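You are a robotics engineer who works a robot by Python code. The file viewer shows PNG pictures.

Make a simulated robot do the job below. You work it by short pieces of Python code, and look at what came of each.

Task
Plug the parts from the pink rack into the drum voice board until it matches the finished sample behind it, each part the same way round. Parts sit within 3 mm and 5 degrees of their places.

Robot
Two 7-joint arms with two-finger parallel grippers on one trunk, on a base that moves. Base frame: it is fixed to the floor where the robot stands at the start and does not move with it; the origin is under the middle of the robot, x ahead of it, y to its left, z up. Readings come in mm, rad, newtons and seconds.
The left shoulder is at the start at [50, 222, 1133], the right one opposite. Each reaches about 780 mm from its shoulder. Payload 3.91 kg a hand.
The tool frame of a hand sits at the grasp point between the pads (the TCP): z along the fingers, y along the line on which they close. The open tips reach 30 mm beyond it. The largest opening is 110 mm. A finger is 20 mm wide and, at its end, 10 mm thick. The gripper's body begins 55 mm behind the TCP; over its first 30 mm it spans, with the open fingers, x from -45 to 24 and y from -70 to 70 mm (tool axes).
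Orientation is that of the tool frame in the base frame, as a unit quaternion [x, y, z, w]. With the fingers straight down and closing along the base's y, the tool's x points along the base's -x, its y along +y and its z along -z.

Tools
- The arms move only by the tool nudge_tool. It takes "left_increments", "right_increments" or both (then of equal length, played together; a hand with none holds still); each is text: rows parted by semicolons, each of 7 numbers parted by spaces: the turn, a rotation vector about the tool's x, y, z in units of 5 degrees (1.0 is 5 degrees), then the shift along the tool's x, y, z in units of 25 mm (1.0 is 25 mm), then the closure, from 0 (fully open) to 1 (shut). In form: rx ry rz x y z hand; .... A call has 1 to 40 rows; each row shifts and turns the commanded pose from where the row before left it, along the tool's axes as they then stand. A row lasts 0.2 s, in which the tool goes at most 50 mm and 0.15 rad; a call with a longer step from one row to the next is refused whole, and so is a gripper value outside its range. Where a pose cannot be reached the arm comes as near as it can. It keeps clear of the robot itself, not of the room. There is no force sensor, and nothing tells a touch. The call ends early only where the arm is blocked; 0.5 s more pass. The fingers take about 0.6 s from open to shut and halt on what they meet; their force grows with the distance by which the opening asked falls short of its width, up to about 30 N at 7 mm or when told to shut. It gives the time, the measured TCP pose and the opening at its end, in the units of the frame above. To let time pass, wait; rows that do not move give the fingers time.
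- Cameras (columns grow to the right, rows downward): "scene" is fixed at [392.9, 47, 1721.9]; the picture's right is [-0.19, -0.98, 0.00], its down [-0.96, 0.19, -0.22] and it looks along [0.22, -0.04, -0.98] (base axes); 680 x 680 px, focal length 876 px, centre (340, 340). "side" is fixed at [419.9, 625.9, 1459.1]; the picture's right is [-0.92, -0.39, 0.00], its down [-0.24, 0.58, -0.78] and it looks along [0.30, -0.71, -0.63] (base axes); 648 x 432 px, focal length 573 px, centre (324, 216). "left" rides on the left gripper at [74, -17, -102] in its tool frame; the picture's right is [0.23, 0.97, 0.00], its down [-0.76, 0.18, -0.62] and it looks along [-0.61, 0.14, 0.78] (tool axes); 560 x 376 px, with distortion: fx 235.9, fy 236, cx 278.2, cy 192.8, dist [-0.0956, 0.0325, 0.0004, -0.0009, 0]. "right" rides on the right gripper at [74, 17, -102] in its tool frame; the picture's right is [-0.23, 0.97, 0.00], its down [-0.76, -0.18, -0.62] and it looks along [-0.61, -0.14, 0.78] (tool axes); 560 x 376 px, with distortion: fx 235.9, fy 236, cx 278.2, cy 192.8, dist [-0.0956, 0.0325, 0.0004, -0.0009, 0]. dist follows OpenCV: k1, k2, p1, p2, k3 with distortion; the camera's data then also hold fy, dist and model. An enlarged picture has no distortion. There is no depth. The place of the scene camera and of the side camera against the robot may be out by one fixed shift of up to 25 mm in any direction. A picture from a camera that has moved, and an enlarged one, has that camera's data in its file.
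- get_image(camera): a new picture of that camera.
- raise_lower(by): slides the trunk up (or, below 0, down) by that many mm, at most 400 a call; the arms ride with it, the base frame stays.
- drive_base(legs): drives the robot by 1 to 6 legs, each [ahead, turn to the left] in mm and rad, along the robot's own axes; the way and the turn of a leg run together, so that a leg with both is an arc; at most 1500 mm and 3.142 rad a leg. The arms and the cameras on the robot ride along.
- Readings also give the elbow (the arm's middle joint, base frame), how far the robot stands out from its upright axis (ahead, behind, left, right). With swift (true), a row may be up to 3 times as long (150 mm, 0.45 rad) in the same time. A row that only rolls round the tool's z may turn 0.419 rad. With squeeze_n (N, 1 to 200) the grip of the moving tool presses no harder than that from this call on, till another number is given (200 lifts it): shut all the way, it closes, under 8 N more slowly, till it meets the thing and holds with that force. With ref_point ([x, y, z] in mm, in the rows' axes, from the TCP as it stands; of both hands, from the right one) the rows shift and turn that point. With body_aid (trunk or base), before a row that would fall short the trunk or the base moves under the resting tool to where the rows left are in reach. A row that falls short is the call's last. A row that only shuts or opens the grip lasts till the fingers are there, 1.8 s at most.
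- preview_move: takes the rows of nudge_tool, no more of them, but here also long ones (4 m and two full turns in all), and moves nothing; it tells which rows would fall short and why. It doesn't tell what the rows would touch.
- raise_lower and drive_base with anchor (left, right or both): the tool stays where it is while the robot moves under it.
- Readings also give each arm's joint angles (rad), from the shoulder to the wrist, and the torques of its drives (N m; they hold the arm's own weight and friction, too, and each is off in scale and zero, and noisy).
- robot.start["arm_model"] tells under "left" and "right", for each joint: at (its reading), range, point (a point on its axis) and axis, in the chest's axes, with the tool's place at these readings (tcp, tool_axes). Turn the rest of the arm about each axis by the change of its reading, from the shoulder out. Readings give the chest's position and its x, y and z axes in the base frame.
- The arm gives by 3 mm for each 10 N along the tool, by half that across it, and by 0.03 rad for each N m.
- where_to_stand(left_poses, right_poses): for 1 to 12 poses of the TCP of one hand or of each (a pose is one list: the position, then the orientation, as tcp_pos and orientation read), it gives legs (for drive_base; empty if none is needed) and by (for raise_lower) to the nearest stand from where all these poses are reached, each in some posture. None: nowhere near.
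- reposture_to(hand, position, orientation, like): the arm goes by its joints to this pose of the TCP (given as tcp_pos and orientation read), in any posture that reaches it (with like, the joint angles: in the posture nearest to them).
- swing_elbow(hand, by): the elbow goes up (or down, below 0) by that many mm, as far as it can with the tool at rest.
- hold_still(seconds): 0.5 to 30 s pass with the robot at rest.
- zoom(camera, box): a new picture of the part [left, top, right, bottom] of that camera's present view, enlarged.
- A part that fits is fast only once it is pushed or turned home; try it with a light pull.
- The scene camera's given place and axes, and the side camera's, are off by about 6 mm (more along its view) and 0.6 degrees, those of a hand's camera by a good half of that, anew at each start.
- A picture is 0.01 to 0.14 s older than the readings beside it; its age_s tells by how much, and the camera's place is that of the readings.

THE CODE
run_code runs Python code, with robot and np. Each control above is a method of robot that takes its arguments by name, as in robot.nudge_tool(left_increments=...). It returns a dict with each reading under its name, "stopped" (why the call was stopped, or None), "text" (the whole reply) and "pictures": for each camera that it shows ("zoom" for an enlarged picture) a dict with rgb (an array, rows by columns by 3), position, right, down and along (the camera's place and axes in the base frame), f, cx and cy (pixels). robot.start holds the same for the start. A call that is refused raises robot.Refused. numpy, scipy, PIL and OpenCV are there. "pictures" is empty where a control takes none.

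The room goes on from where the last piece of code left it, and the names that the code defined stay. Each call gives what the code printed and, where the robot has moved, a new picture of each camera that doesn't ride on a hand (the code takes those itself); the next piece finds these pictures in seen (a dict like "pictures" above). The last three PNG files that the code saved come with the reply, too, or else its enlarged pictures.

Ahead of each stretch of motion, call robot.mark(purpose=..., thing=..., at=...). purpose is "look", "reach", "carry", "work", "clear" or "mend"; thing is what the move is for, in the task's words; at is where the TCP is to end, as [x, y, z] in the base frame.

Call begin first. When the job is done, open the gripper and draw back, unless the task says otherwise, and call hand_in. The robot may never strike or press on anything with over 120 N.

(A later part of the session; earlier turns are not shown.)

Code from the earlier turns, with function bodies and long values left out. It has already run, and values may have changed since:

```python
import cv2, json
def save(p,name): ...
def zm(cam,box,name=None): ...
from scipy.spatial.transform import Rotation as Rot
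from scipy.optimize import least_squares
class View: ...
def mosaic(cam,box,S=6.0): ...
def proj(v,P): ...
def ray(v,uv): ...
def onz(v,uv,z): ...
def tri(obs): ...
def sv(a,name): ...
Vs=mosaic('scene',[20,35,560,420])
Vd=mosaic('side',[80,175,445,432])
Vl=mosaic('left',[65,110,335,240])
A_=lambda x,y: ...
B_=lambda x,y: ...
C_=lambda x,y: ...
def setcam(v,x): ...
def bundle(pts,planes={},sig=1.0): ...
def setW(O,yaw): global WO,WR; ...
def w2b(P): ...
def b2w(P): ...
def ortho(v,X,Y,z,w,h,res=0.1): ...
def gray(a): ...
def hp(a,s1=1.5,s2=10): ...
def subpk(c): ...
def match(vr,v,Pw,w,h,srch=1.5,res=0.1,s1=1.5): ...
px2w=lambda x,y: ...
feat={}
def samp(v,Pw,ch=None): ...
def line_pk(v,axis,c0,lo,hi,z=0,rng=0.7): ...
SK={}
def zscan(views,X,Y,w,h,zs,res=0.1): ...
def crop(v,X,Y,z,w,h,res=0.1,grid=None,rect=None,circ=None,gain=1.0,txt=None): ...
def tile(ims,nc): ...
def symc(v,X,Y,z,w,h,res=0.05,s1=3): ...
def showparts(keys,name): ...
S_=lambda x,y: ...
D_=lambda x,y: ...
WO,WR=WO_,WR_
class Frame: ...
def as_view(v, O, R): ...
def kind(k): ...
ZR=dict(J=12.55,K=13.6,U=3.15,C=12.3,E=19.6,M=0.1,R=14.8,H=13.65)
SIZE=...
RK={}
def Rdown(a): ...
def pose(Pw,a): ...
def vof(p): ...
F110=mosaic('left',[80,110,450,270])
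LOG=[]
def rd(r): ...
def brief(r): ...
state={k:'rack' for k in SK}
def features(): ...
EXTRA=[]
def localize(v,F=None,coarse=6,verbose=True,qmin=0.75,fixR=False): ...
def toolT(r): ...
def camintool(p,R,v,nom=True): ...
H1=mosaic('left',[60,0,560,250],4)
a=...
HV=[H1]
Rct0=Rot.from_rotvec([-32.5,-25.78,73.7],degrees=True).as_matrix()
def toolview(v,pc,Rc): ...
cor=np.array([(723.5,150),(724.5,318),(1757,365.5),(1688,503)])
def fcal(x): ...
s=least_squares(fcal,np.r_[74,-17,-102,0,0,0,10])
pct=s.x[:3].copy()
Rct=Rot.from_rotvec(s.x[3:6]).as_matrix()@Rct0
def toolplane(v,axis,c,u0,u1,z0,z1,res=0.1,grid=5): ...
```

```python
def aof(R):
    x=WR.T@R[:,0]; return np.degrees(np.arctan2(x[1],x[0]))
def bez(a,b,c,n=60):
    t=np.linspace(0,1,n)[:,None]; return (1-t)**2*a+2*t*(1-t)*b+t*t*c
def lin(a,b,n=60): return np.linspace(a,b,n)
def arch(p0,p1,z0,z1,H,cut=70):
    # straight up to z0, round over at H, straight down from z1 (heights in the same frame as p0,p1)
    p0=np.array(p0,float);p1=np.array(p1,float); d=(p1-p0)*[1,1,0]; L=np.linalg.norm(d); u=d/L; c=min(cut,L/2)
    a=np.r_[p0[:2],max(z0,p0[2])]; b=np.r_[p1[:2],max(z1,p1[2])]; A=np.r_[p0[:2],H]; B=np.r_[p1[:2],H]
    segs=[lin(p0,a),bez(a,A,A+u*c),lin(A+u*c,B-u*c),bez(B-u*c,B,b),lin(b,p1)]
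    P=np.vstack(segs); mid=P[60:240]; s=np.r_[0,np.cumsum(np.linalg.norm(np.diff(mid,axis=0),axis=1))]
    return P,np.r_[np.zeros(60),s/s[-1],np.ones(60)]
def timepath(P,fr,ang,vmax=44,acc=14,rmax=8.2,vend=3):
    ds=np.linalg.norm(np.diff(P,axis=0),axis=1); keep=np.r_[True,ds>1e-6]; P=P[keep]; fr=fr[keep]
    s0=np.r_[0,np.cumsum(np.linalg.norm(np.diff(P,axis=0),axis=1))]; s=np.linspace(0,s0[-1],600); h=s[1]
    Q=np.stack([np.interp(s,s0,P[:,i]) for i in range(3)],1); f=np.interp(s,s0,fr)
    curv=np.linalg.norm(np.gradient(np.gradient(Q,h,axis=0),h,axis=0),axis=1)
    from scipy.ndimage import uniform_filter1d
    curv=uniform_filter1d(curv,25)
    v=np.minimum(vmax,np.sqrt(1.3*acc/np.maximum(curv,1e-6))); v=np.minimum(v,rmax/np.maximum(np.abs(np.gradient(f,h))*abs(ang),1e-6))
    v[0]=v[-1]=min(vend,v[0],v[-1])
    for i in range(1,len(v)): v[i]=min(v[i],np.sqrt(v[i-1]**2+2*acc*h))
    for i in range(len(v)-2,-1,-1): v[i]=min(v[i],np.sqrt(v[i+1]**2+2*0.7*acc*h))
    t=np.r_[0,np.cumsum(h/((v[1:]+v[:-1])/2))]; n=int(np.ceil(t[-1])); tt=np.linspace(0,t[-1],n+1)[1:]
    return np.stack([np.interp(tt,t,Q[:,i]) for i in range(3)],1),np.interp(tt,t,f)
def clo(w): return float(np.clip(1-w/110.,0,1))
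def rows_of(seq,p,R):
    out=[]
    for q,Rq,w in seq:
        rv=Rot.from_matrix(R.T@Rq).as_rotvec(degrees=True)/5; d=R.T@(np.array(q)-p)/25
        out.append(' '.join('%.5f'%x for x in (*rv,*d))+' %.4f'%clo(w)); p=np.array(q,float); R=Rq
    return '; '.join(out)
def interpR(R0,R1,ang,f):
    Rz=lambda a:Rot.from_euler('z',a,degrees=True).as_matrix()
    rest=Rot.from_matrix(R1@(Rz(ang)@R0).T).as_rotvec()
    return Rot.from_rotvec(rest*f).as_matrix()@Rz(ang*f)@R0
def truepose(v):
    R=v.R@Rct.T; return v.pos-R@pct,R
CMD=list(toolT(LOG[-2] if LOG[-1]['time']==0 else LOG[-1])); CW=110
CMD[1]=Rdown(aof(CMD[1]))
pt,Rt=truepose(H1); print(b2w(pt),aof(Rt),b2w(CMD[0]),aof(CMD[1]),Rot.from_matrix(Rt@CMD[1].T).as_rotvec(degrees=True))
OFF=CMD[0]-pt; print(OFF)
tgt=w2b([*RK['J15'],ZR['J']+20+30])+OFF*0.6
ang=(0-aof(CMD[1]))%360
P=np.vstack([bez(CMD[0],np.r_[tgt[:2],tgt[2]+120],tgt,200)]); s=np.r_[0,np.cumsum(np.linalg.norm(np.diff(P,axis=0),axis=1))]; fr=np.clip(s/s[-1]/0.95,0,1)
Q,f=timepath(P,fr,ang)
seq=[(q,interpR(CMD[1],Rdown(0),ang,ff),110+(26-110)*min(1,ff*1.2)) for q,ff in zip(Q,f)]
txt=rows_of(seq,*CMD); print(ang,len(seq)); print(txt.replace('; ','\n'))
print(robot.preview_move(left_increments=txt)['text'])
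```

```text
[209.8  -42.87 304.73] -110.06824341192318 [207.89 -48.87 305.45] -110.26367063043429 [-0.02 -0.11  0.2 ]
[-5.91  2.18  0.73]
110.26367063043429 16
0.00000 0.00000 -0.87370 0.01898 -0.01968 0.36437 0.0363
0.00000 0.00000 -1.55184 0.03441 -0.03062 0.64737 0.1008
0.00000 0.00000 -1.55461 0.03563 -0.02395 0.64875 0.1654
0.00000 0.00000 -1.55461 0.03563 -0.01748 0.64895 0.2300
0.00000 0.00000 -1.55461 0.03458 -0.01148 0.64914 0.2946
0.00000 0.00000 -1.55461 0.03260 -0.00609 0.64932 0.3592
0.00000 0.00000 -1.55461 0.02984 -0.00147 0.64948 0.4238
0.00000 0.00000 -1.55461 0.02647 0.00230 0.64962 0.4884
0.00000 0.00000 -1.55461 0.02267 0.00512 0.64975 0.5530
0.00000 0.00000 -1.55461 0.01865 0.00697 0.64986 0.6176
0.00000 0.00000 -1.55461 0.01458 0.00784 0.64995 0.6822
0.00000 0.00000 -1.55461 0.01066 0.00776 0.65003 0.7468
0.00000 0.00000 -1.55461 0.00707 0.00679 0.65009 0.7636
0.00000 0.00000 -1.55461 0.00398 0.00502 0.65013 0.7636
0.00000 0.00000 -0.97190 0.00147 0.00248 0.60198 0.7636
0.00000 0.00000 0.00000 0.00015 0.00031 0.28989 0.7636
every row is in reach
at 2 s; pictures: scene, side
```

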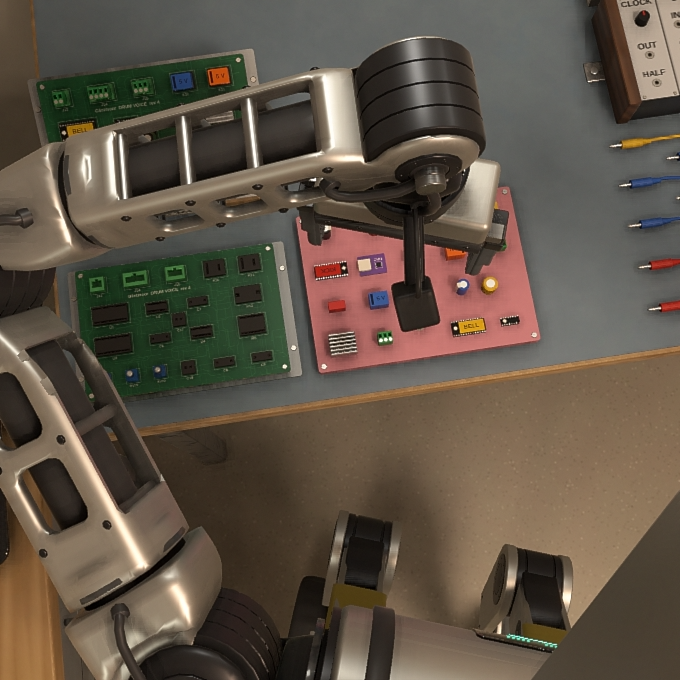

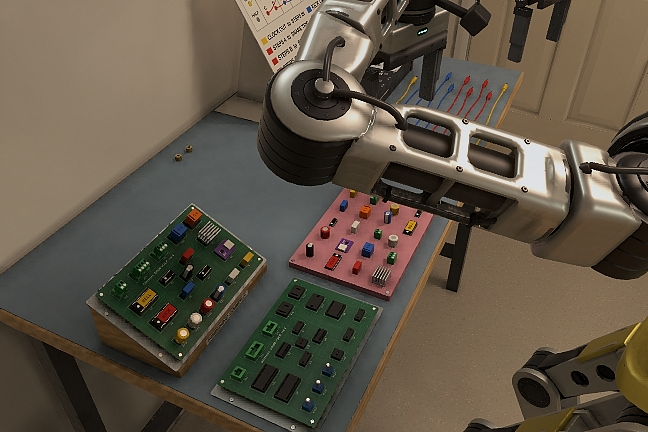

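```python
def run(seq,**kw):
    global CMD,CW,LAST
    txt=rows_of(seq,*CMD)
    r=robot.nudge_tool(left_increments=txt,**kw); LAST=rd(r)
    CMD=[np.array(seq[-1][0],float),seq[-1][1]]; CW=seq[-1][2]; LAST['cmd']=(CMD[0].copy(),CMD[1].copy(),CW)
    p,R=toolT(r)
    print('t',r['time'],'rows',len(seq),'stop',r['stopped'],'read-cmd(W)',(p-CMD[0])@WR,np.degrees(Rot.from_matrix(R@CMD[1].T).as_rotvec())@WR,'w',r['left_width'],'j',r['left_joint angles'],'chest',r['chest position'])
    if r['stopped']: print(r['text'])
    return r
def look(S=3.5,box=[70,0,500,250],coarse=5,guess=True):
    v=mosaic('left',box,S); v.r=LAST
    if guess and len(HV):
        u=HV[-1]; v.pos=v.pos0+(u.pos-u.pos0)
    localize(v,coarse=coarse); HV.append(v)
    v.pt,v.Rt=truepose(v)
    print('TCP W',b2w(v.pt),'rot err W',Rot.from_matrix(v.Rt@Rdown(round(aof(v.Rt)/90)*90).T).as_rotvec(degrees=True)@WR,'true-cmd',(v.pt-CMD[0])@WR,Rot.from_matrix(v.Rt@CMD[1].T).as_rotvec(degrees=True)@WR,'true-read',(v.pt-toolT(LAST)[0])@WR)
    return v
def small(a,m=1400):
    s=min(1,m/max(a.shape[:2])); return cv2.resize(a,None,fx=s,fy=s,interpolation=cv2.INTER_AREA)
robot.mark(purpose='reach',thing='3-way terminal block (J15)',at=[float(x) for x in tgt])
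r=run(seq); print(r['pictures'].keys())
v=look(); sv(small(v.img),'a')
a,b=camintool(*toolT(LAST),v); print(a)
```

```text
t 5.6 rows 16 stop None read-cmd(W) [ 1.62 -0.12 -1.03] [-0.01  0.32  0.15] w 26.1 j [1.592, 0.761, -1.862, 2.073, -1.693, 1.325, 0.112] chest [176.3, -34.2, 1132.9]
dict_keys([])
Traceback (most recent call last):
  File "code26", line 23, in <module>
    v=look(); sv(small(v.img),'a')
  File "code26", line 15, in look
    localize(v,coarse=coarse); HV.append(v)
    ~~~~~~~~^^^^^^^^^^^^^^^^^
  File "code22", line 37, in localize
    D=np.array([o[4] for o in ob]); cnt=[(np.linalg.norm(D-d,axis=1)<1.8).sum() for d in D]; d0=D[np.argmax(cnt)]
                                                                                                  ~~~~~~~~~^^^^^
ValueError: attempt to get argmax of an empty sequence
at 6 s; pictures: scene, side, 139_zoom.png, 140_zoom.png, 141_zoom.png
```

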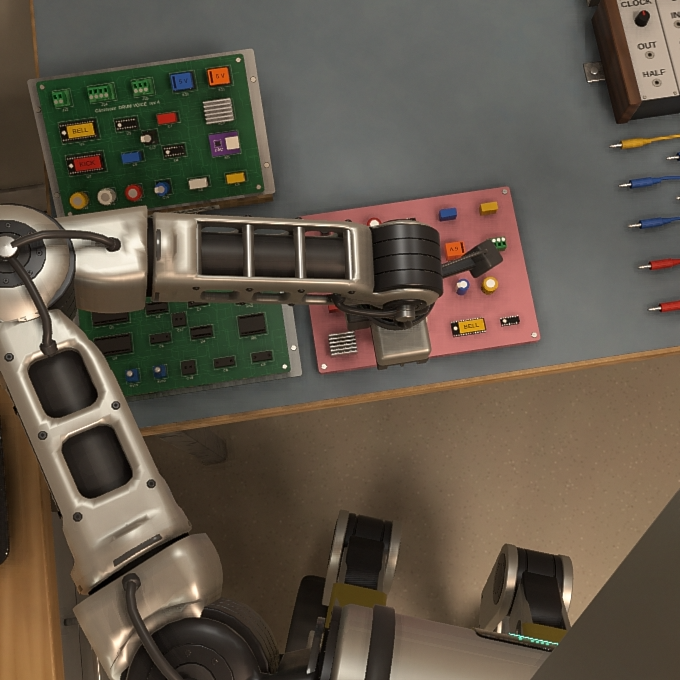

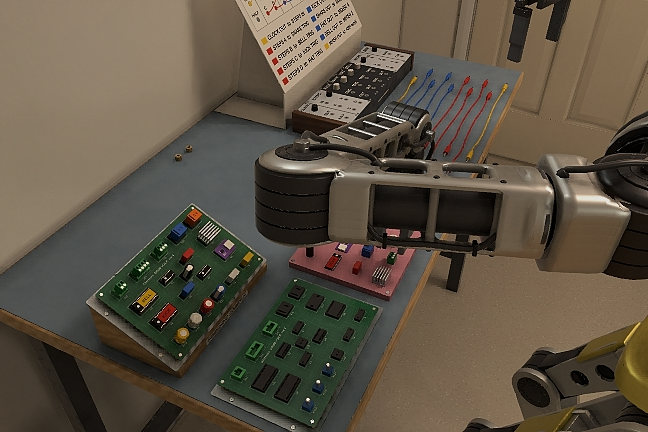

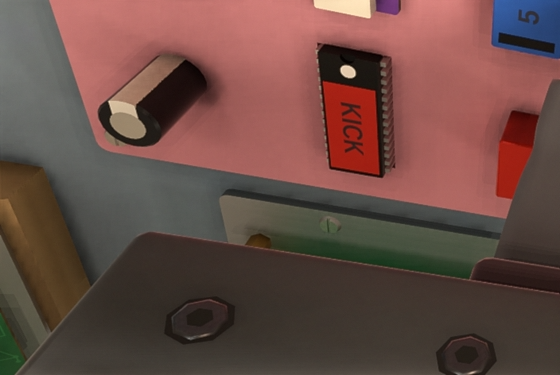

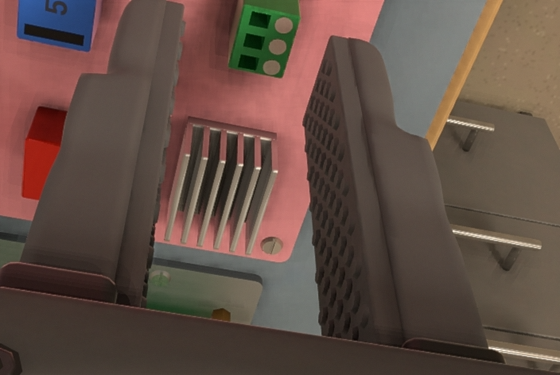

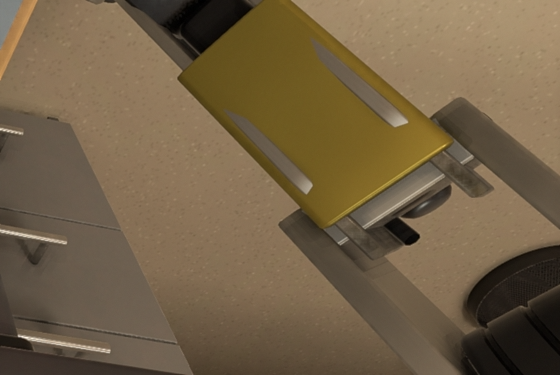

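```python
def look(S=3.5,box=[70,0,500,250],coarse=5,v=None):
    if v is None: v=mosaic('left',box,S); v.r=LAST
    global VLAST; VLAST=v
    p,R=toolT(v.r); u=HV[-1]
    off=truepose(u)[0]-toolT(u.r)[0]
    v.pos=p+off+R@pct; v.R=R@Rct
    localize(v,coarse=coarse); HV.append(v)
    v.pt,v.Rt=truepose(v)
    print('TCP W',b2w(v.pt),'rot err W',Rot.from_matrix(v.Rt@Rdown(round(aof(v.Rt)/90)*90).T).as_rotvec(degrees=True)@WR,'true-cmd',(v.pt-CMD[0])@WR,Rot.from_matrix(v.Rt@CMD[1].T).as_rotvec(degrees=True)@WR,'true-read',(v.pt-toolT(LAST)[0])@WR)
    return v
try: v=look(coarse=9)
except Exception as e: print(e)
v=VLAST; sv(small(v.img),'a'); sv(ortho(v,220,0,12.55,220,200,0.2),'b')
a,b=camintool(*toolT(LAST),v); print(a)
```

```text
loc n 8 med 0.02 bad [] dpos [ 6.37 -8.1  -3.48] drot [-0.04  0.05  0.08]
TCP W [216.99 -49.24  59.17] rot err W [-0.11  0.28  0.33] true-cmd [ 5.03  8.06 -3.82] [-0.11  0.28  0.33] true-read [ 3.41  8.18 -2.78]
[  72.42  -18.   -103.31]
at 6 s; pictures: a.png, b.png
```

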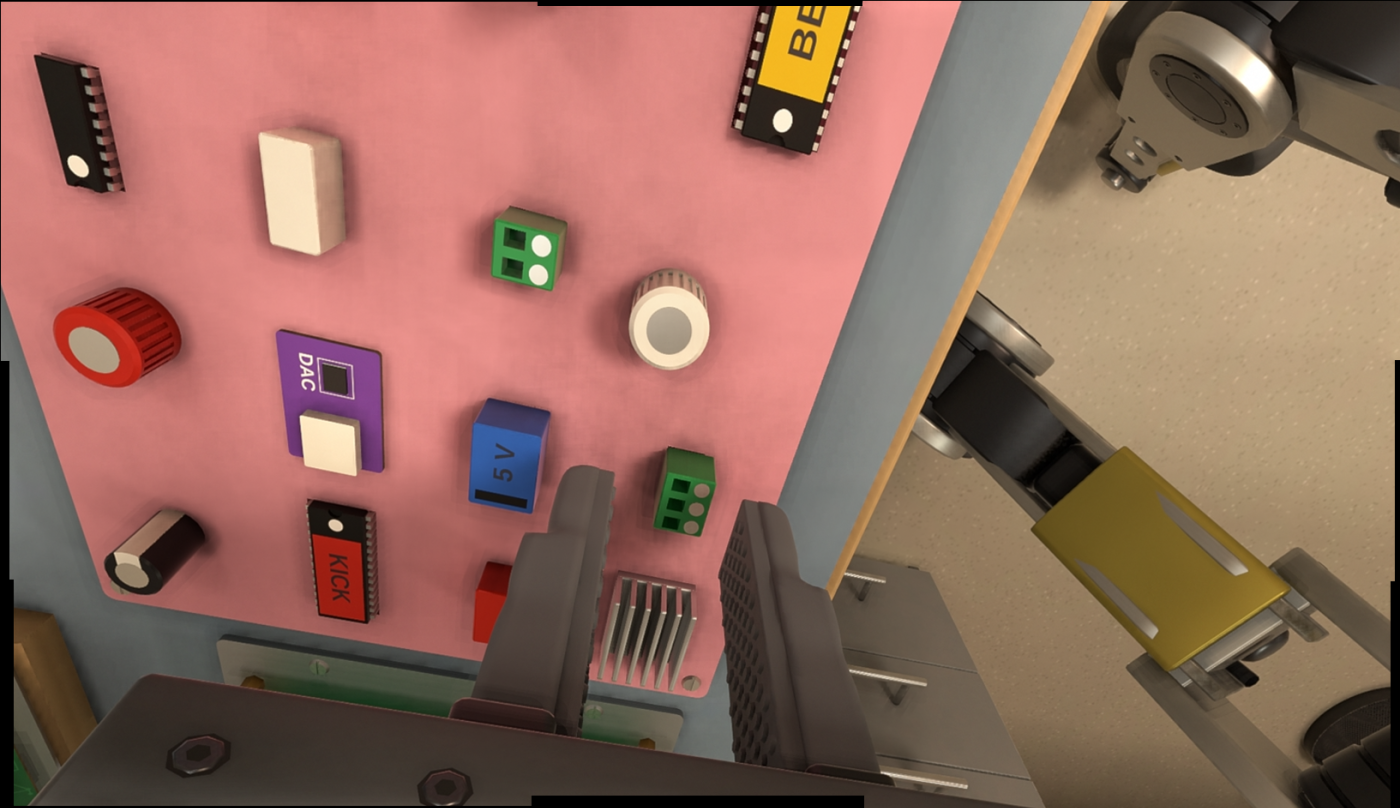

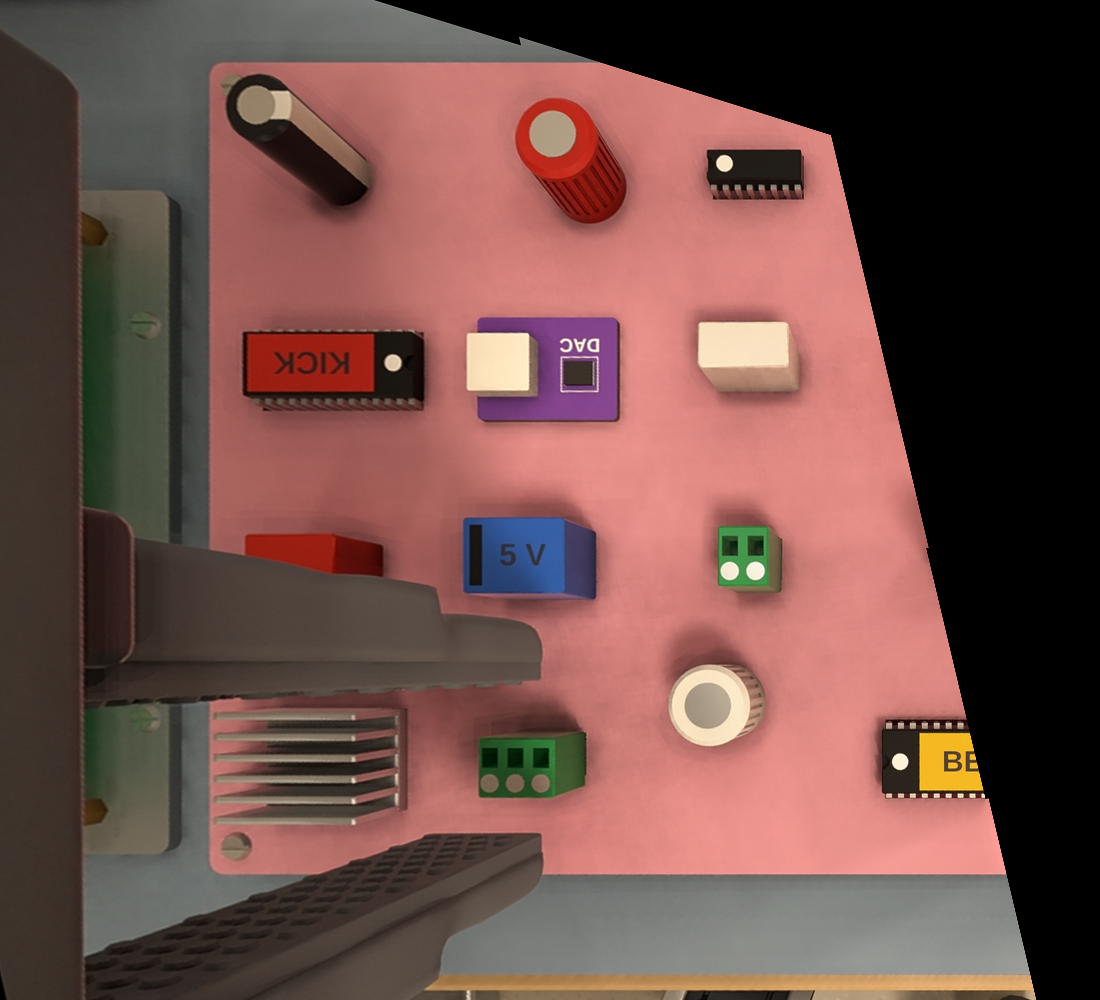

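```python
F26=mosaic('left',[205,115,370,250]); sv(F26.img,'b')
sv(tile([toolplane(F26,0,9.6,-30,30,-45,40),toolplane(F26,1,13,-20,20,-45,40),toolplane(F110,1,55,-20,20,-45,40)],3),'a')
u=toolview(F26,pct,Rct); print(proj(u,[[9.6,-13,30],[-9.6,-13,30],[9.6,13,30],[-9.6,13,30]]))
```

```text
[[330.64 182.51]
 [300.43 336.86]
 [574.56 233.29]
 [527.38 380.47]]
at 6 s; pictures: b.png, a.png
```

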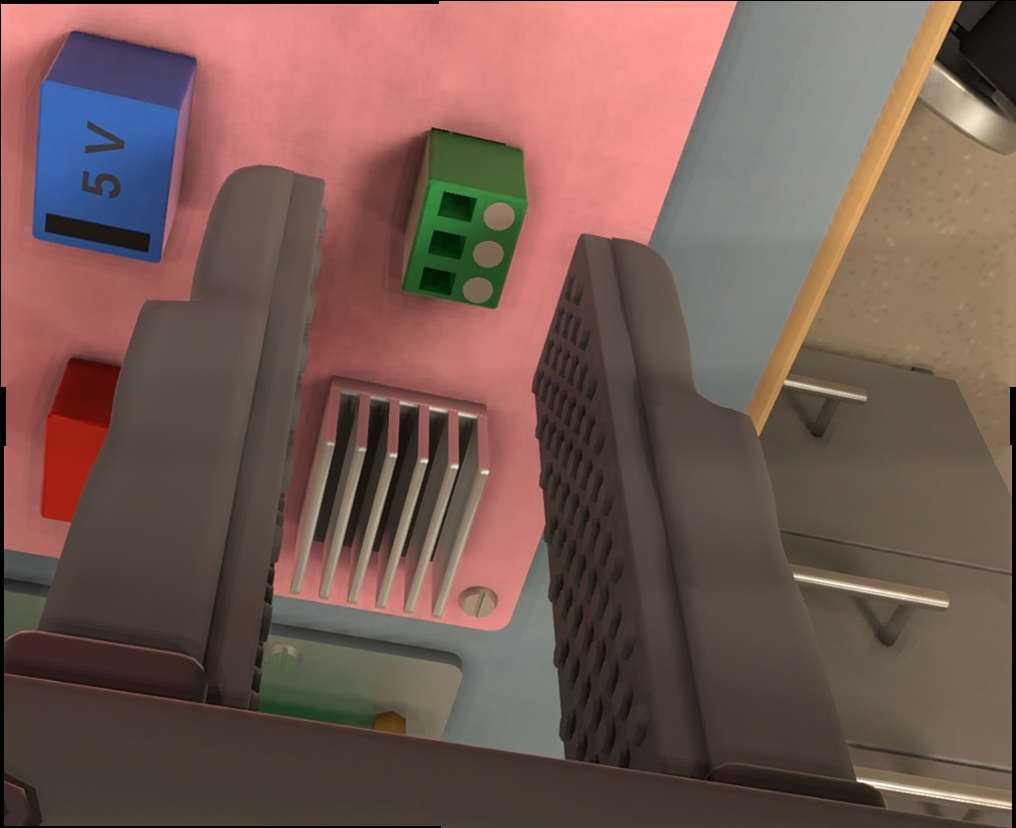

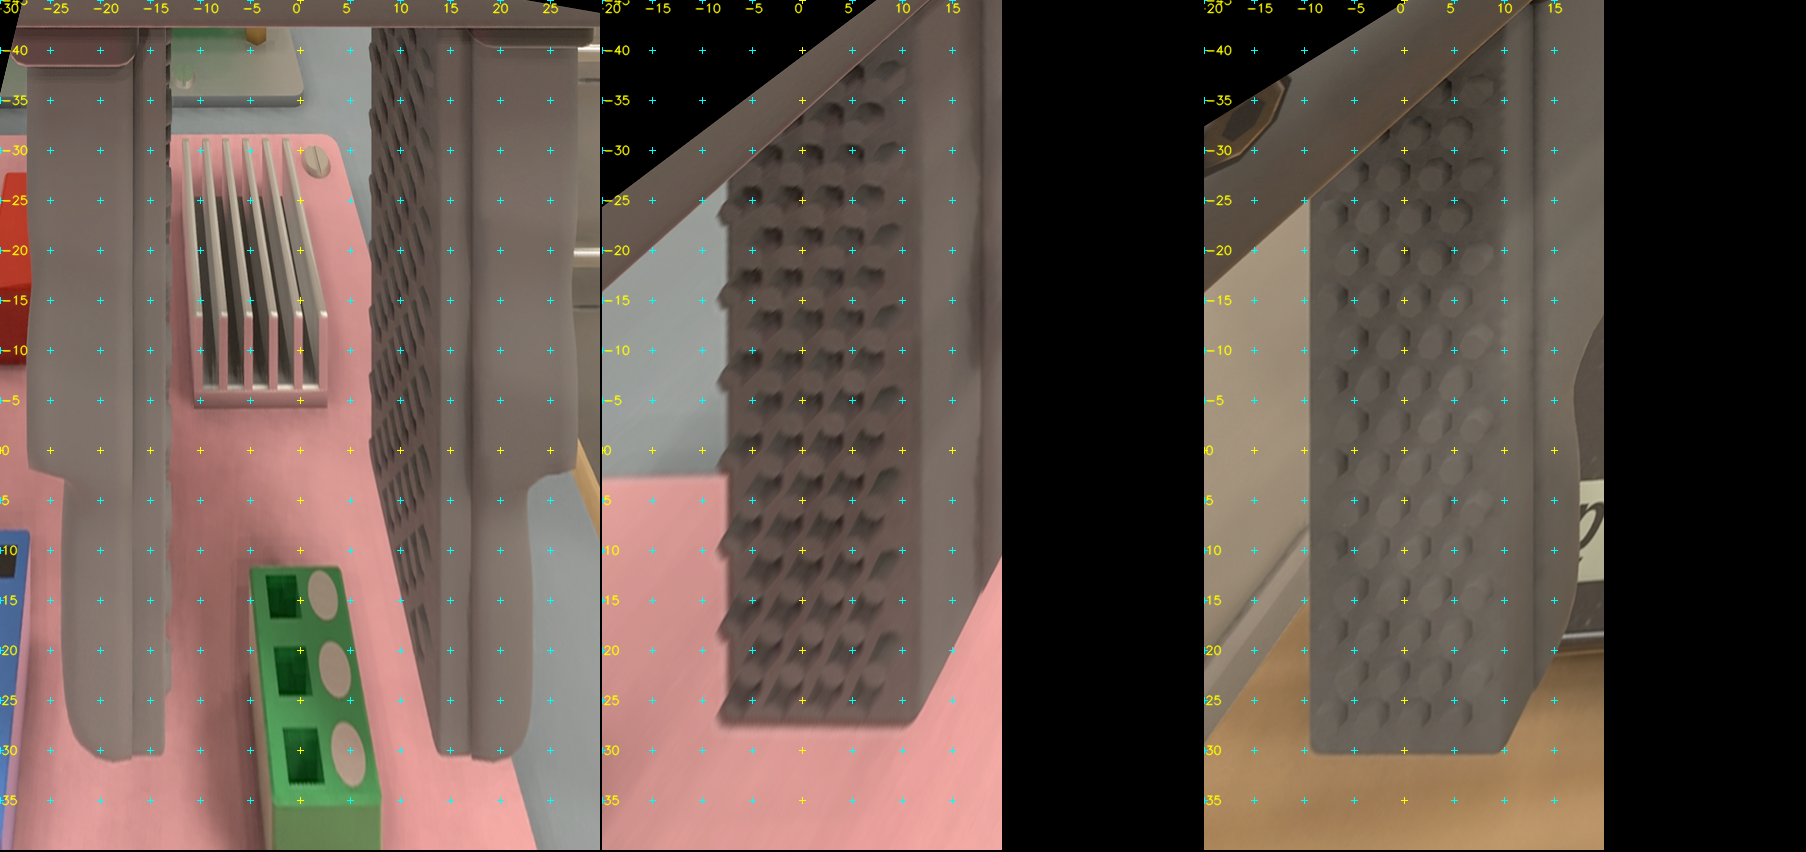

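```python
cor2=np.array([(324.5,178.5),(582,234),(532,385)])
def fcal(x):
    R=Rot.from_rotvec(x[3:6]).as_matrix()@Rct0; hw=x[6]; d=x[7]
    P=np.array([[hw,-55-d,30],[-hw,-55-d,30],[hw,55+d,30],[-hw,55+d,30]]); w=13+x[8]
    P2=np.array([[hw,-w-d,30],[hw,w+d,30],[-hw,w+d,30]])
    return np.r_[(proj(toolview(F110,x[:3],R),P)-cor).ravel(),(proj(toolview(F26,x[:3],R),P2)-cor2).ravel(),x[3:6]/np.radians(0.3),x[8]/0.05]
s=least_squares(fcal,np.r_[pct,0,0,0,10,0.5,0]); print(s.x[:3],np.degrees(s.x[3:6]),s.x[6:],s.fun)
cov=np.linalg.inv(s.jac.T@s.jac); print(np.sqrt(np.diag(cov)))
pct=s.x[:3].copy(); Rct=Rot.from_rotvec(s.x[3:6]).as_matrix()@Rct0
for u in [Vl]+HV:
    p,R=truepose(u); pr,Rr=toolT(u.r); print(b2w(p),(p-pr)@WR,Rot.from_matrix(R@Rr.T).as_rotvec(degrees=True)@WR, 'cam rot given vs PnP',Rot.from_matrix(u.R@u.R0.T).as_rotvec(degrees=True)@WR)
d1=mosaic('side',[310,230,418,302]); d1.pos=Vd.pos.copy(); d1.R=Vd.R.copy(); sv(d1.img,'a')
```

```text
[  78.24  -16.46 -104.89] [0.01 0.19 0.17] [9.9  0.94 0.  ] [ 0.08 -0.82 -0.04  0.66  1.58 -0.12 -1.85  0.86 -0.32  1.62 -0.55 -0.14  1.05 -2.11  0.02  0.63  0.55  0.  ]
[0.69 0.5  0.5  0.   0.   0.   0.06 0.11 0.05]
[  26.38 -259.7   302.03] [ 0.47  4.49 -4.13] [0.21 0.07 0.19] cam rot given vs PnP [ 0.    0.17 -0.04]
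[209.99 -41.52 302.47] [ 2.09  7.35 -2.98] [ 0.13 -0.03  0.16] cam rot given vs PnP [-0.06  0.1   0.04]
[215.65 -49.55  56.93] [ 2.07  7.88 -5.03] [-0.1  -0.03  0.14] cam rot given vs PnP [-0.05 -0.04  0.08]
at 6 s; pictures: a.png
```

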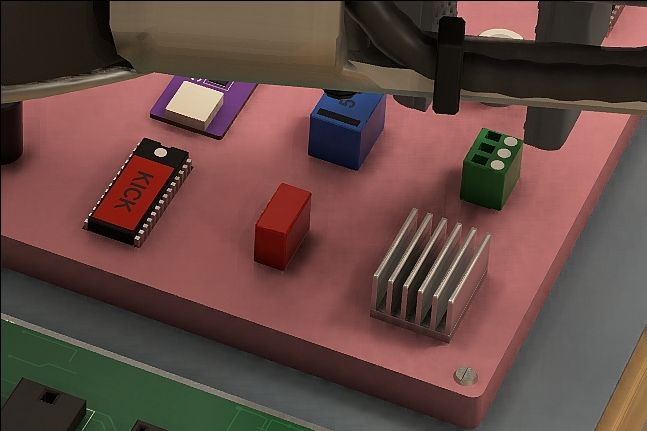

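```python
def over(v,polys,box=None,k=3,gain=1.4):
    a=(255*(v.img/255.)**(1/gain)).astype(np.uint8)
    if box is None: box=[0,0,a.shape[1],a.shape[0]]
    box=[int(max(0,box[0])),int(max(0,box[1])),int(min(a.shape[1],box[2])),int(min(a.shape[0],box[3]))]
    a=np.ascontiguousarray(cv2.resize(a[box[1]:box[3],box[0]:box[2]],None,fx=k,fy=k,interpolation=cv2.INTER_CUBIC))
    for P,col in polys:
        uv=(proj(v,P)-box[:2]+0.5)*k-0.5
        cv2.polylines(a,[np.round(uv*16).astype(np.int32)],False,col,1,cv2.LINE_AA,4)
    return a
def fingers(p,R,w,d=0.9):
    out=[]
    for sg in(-1,1):
        y0=sg*(w/2+d); y1=sg*(w/2+10)
        for P in ([[-10,y0,10],[-10,y0,30],[10,y0,30],[10,y0,10]],[[-10,y0,30],[-10,y1,30],[-10,y1,10]]):
            out.append((np.array(P,float)@R.T+p,(0,255,255)))
    return out
v=HV[-1]; v.pt,v.Rt=truepose(v)
sv(over(d1,fingers(v.pt,v.Rt,26),[370,0,640,200],5),'a')
```

```text
at 6 s; pictures: a.png
```

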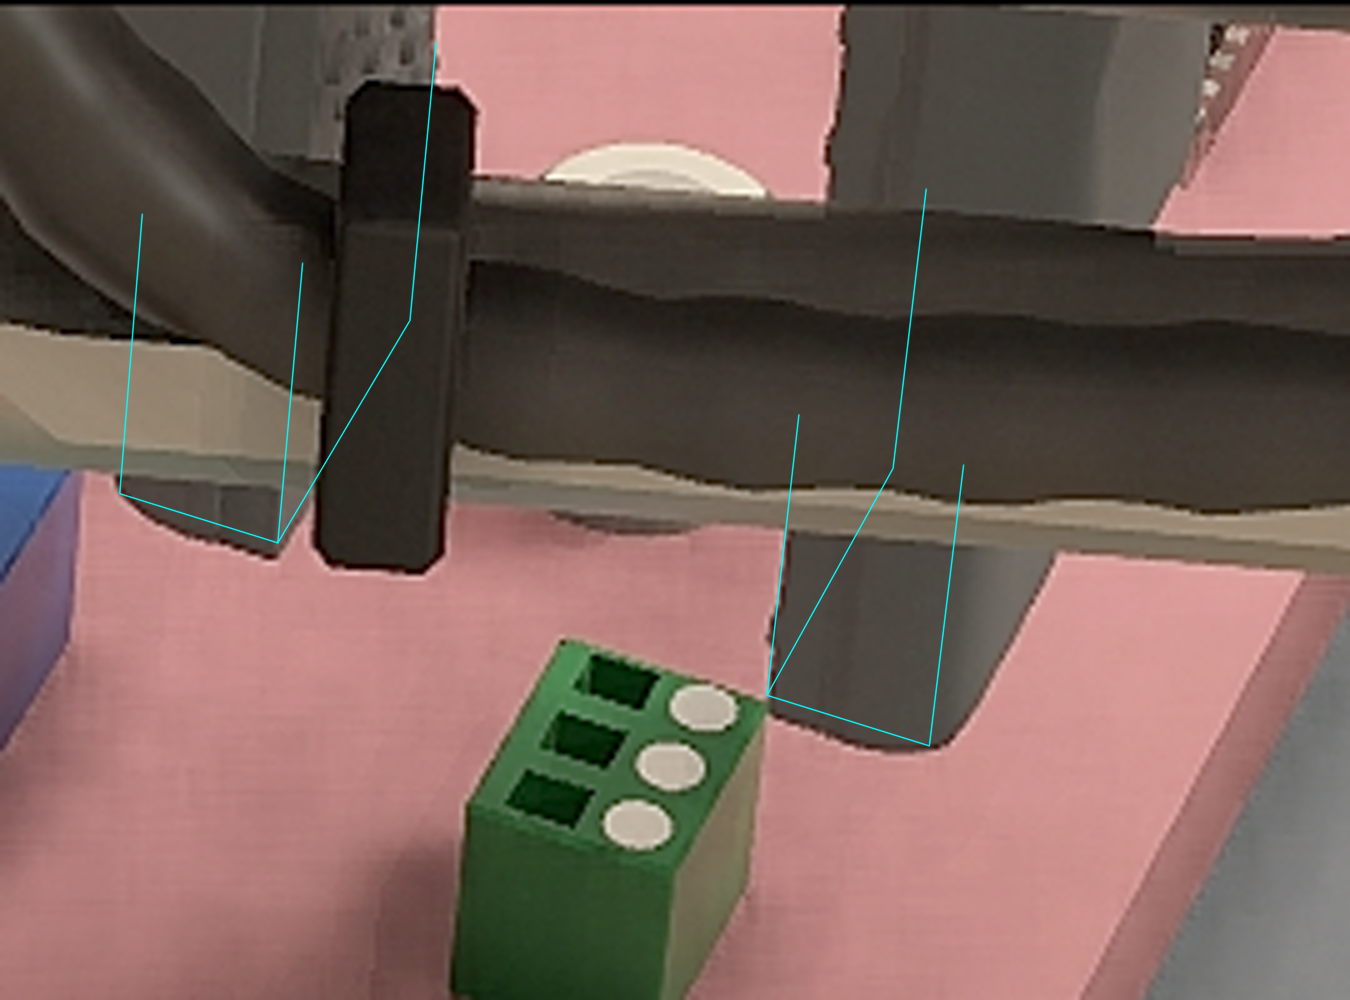

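```python
d=np.array([0,0,30.])-pct; pct=pct-0.7*d/np.linalg.norm(d); print(pct)
v.pt,v.Rt=truepose(v)
def corrected(v,pt,Rt,krot=1.0):
    # commanded pose that brings the true tool from where v saw it to (pt,Rt)
    dR=Rot.from_rotvec(krot*Rot.from_matrix(Rt@v.Rt.T).as_rotvec()).as_matrix()
    c=v.r['cmd']; return c[0]+(pt-v.pt),dR@c[1]
def down(p1,R1,w,n=3,w0=None):
    # descent whose sideways part and turn are done first
    p0,R0=CMD; seq=[]; w0=CW if w0 is None else w0
    for i in range(1,n+1):
        t=i/n; fz=t*t*(3-2*t); fx=min(1,t*n/max(1,n//2))
        q=p0+(p1-p0)*[fx,fx,fz]; seq.append((q,interpR(R0,R1,0,fx),w0+(w-w0)*fx))
    return seq
k='J15'
pt=w2b([*RK[k],1.5+30]); p1,R1=corrected(v,pt,Rdown(0))
robot.mark(purpose='reach',thing='3-way terminal block (J15)',at=[float(x) for x in p1])
r=run(down(p1,R1,20,5))
v=look(); print('miss',(v.pt-pt)@WR); sv(small(v.img),'a')
```

```text
[  78.59  -16.54 -105.49]
t 7.1 rows 5 stop None read-cmd(W) [1.88 2.47 1.79] [-0.18 -0.11 -0.13] w 20.1 j [1.539, 0.761, -1.887, 2.063, -1.756, 1.279, 0.108] chest [176.2, -34.2, 1132.9]
loc n 6 med 0.031 bad [] dpos [ 6.57 -8.37 -1.3 ] drot [-0.    0.12  0.1 ]
TCP W [213.45 -51.7   32.51] rot err W [-0.15 -0.15 -0.24] true-cmd [ 3.68  9.68 -5.66] [-0.26  0.15  0.05] true-read [ 1.8   7.21 -7.45]
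miss [0.34 2.   1.01]
at 7 s; pictures: scene, side, a.png
```

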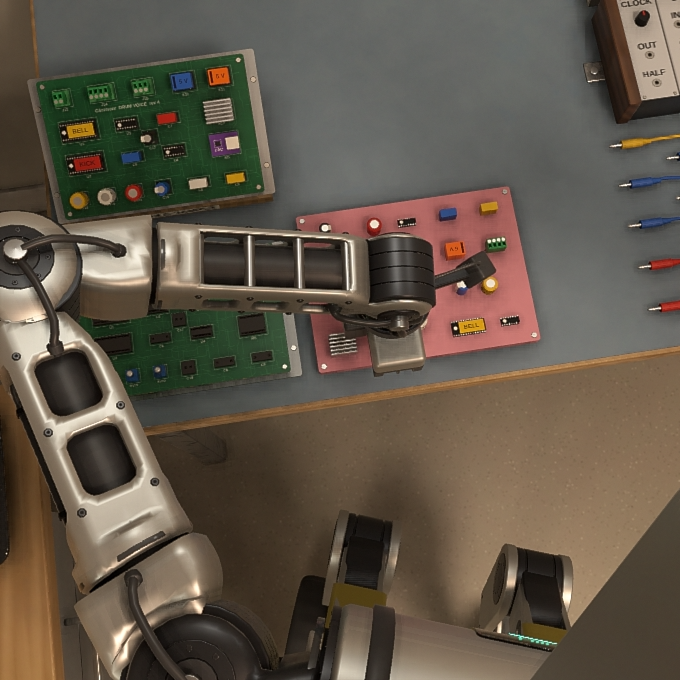

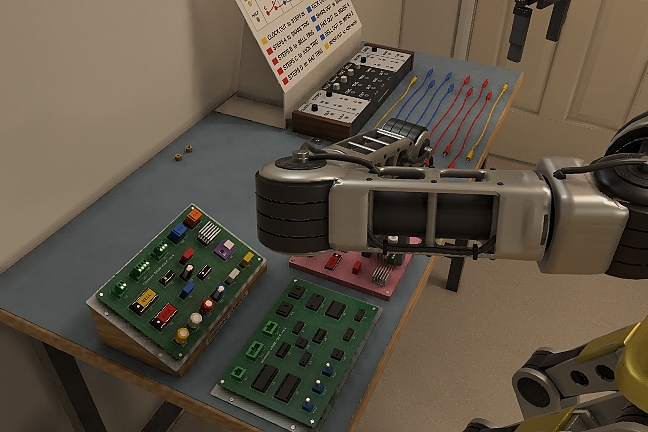

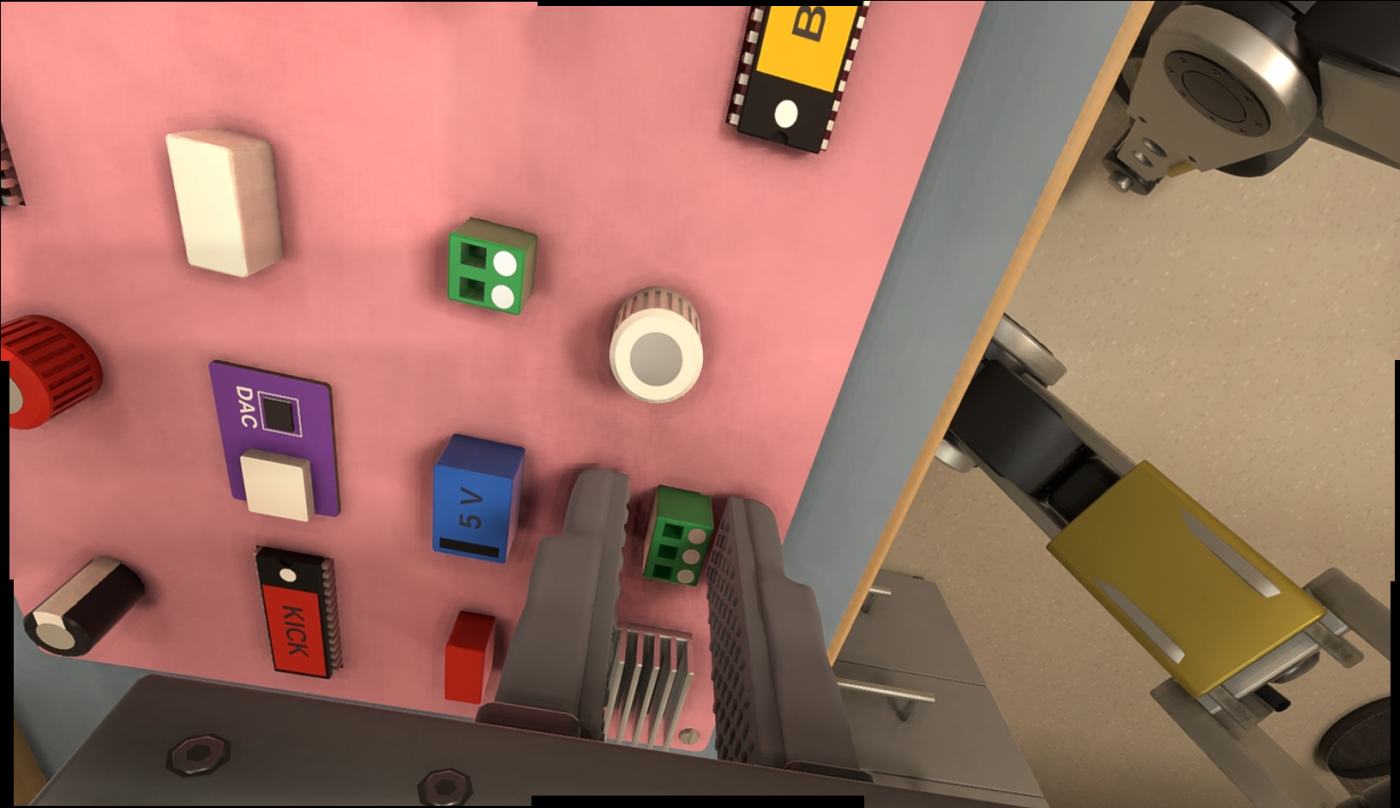

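```python
p1,R1=corrected(v,pt,Rdown(0),krot=0.0)
print('cmd step',(p1-CMD[0])@WR)
r=run([(p1,R1,20)])
v=look(); print('miss',(v.pt-pt)@WR); sv(small(v.img,700),'a')
print(r['text'])
```

```text
cmd step [-0.34 -2.   -1.01]
t 7.6 rows 1 stop None read-cmd(W) [1.   0.31 0.5 ] [-0.18 -0.11 -0.13] w 20.1 j [1.536, 0.764, -1.89, 2.072, -1.763, 1.278, 0.115] chest [176.2, -34.1, 1132.9]
loc n 6 med 0.038 bad [] dpos [ 7.5  -8.94 -1.48] drot [-0.08  0.07  0.02]
TCP W [212.18 -54.11  31.19] rot err W [-0.16 -0.18 -0.26] true-cmd [ 2.74  9.27 -5.97] [-0.26  0.12  0.03] true-read [ 1.74  8.96 -6.47]
miss [-0.93 -0.41 -0.31]
time: 7.6
left_tcp_pos: [564.3, -37.6, 843.5]
left_orientation: [-0.688, 0.725, -0.002, -0.003]
left_width: 20.1
left_joint angles: [1.536, 0.764, -1.89, 2.072, -1.763, 1.278, 0.115]
left_joint torques: [10.16, 0.02, 4.96, 0.66, 0.03, -0.07, 0.03]
left_elbow: [592.6, 239.9, 1121.1]
right_tcp_pos: [440.9, -339.6, 1104.4]
right_orientation: [0.199, 0.98, 0.0, 0.0]
right_width: 110.0
right_joint angles: [1.679, 0.785, -1.124, 1.983, -1.269, 2.011, -1.859]
right_joint torques: [10.03, -0.68, 5.72, -0.74, -0.07, 0.04, -0.11]
right_elbow: [262.1, -529.2, 1165.4]
left joints allow a turn about the tool's z of: [3.142, -2.967]
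trunk travel left (down, up): [-375.0, 107.0]
robot x, y, heading: [174.8, -35.5, -0.401]
stands out: [425.0, 293.0, 481.0, 488.0]
chest position: [176.2, -34.1, 1132.9]
chest axes: [[0.9212, -0.3891, 0.0], [0.3891, 0.9212, 0.0], [0.0, 0.0, 1.0]]
at 8 s; pictures: scene, side, a.png
```

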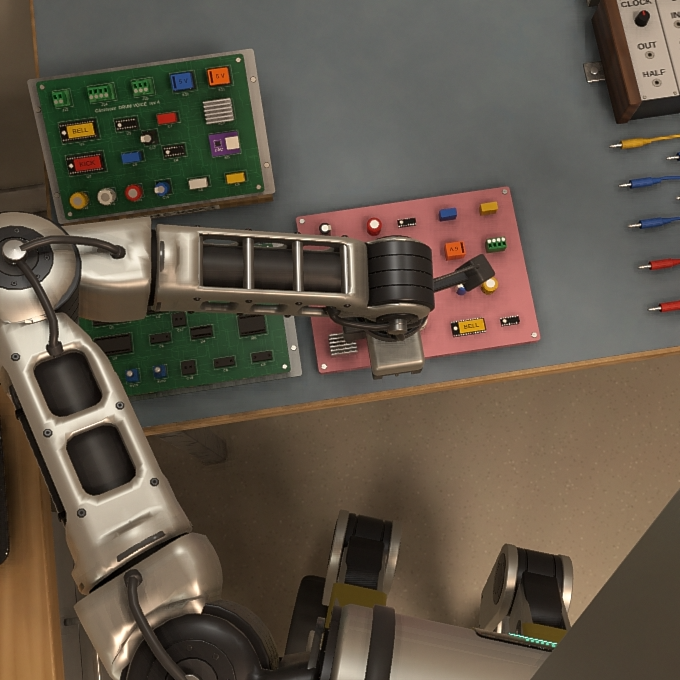

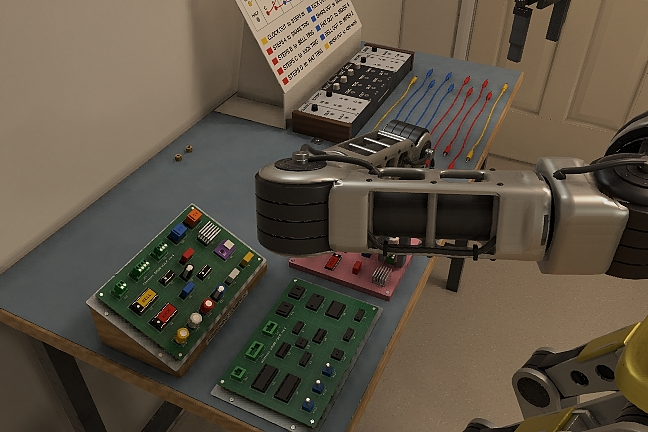

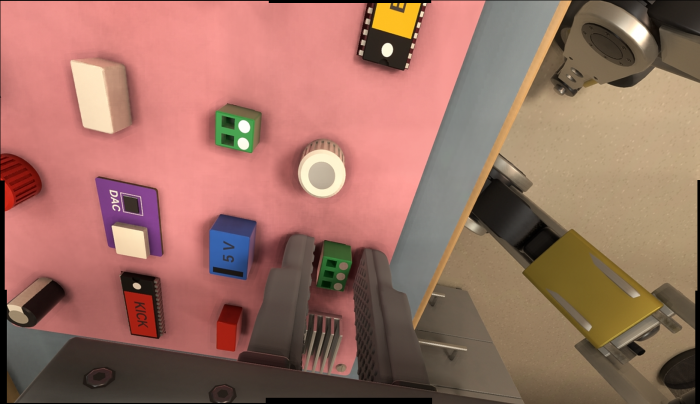

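```python
robot.mark(purpose='reach',thing='3-way terminal block (J15)',at=[float(x) for x in CMD[0]])
r=run([(CMD[0],CMD[1],0)])
v=look(); print('miss',(v.pt-pt)@WR)
def closeup(): 
    g=mosaic('left',[238,108,331,215]); return g
g=closeup(); g.pos=v.pos.copy(); g.R=v.R.copy(); G={k:(v,g)}
sv(g.img,'a'); sv(crop(g,*RK[k],ZR['J'],40,30,0.04,rect=SIZE[k],gain=1.4),'b')
```

```text
t 8.7 rows 1 stop None read-cmd(W) [1.   0.41 0.4 ] [-0.1  -0.03 -0.13] w 11.0 j [1.536, 0.764, -1.89, 2.073, -1.766, 1.278, 0.119] chest [176.3, -34.2, 1132.9]
loc n 6 med 0.058 bad [('K10', 0.35), ('M5', 0.25)] dpos [ 7.39 -9.81 -3.66] drot [ 0.5  -0.11 -0.01]
TCP W [211.89 -53.79  29.63] rot err W [ 0.11  0.41 -0.25] true-cmd [ 2.45  9.58 -7.53] [0.01 0.7  0.04] true-read [ 1.45  9.18 -7.92]
miss [-1.22 -0.09 -1.87]
at 9 s; pictures: scene, side, a.png, b.png
```

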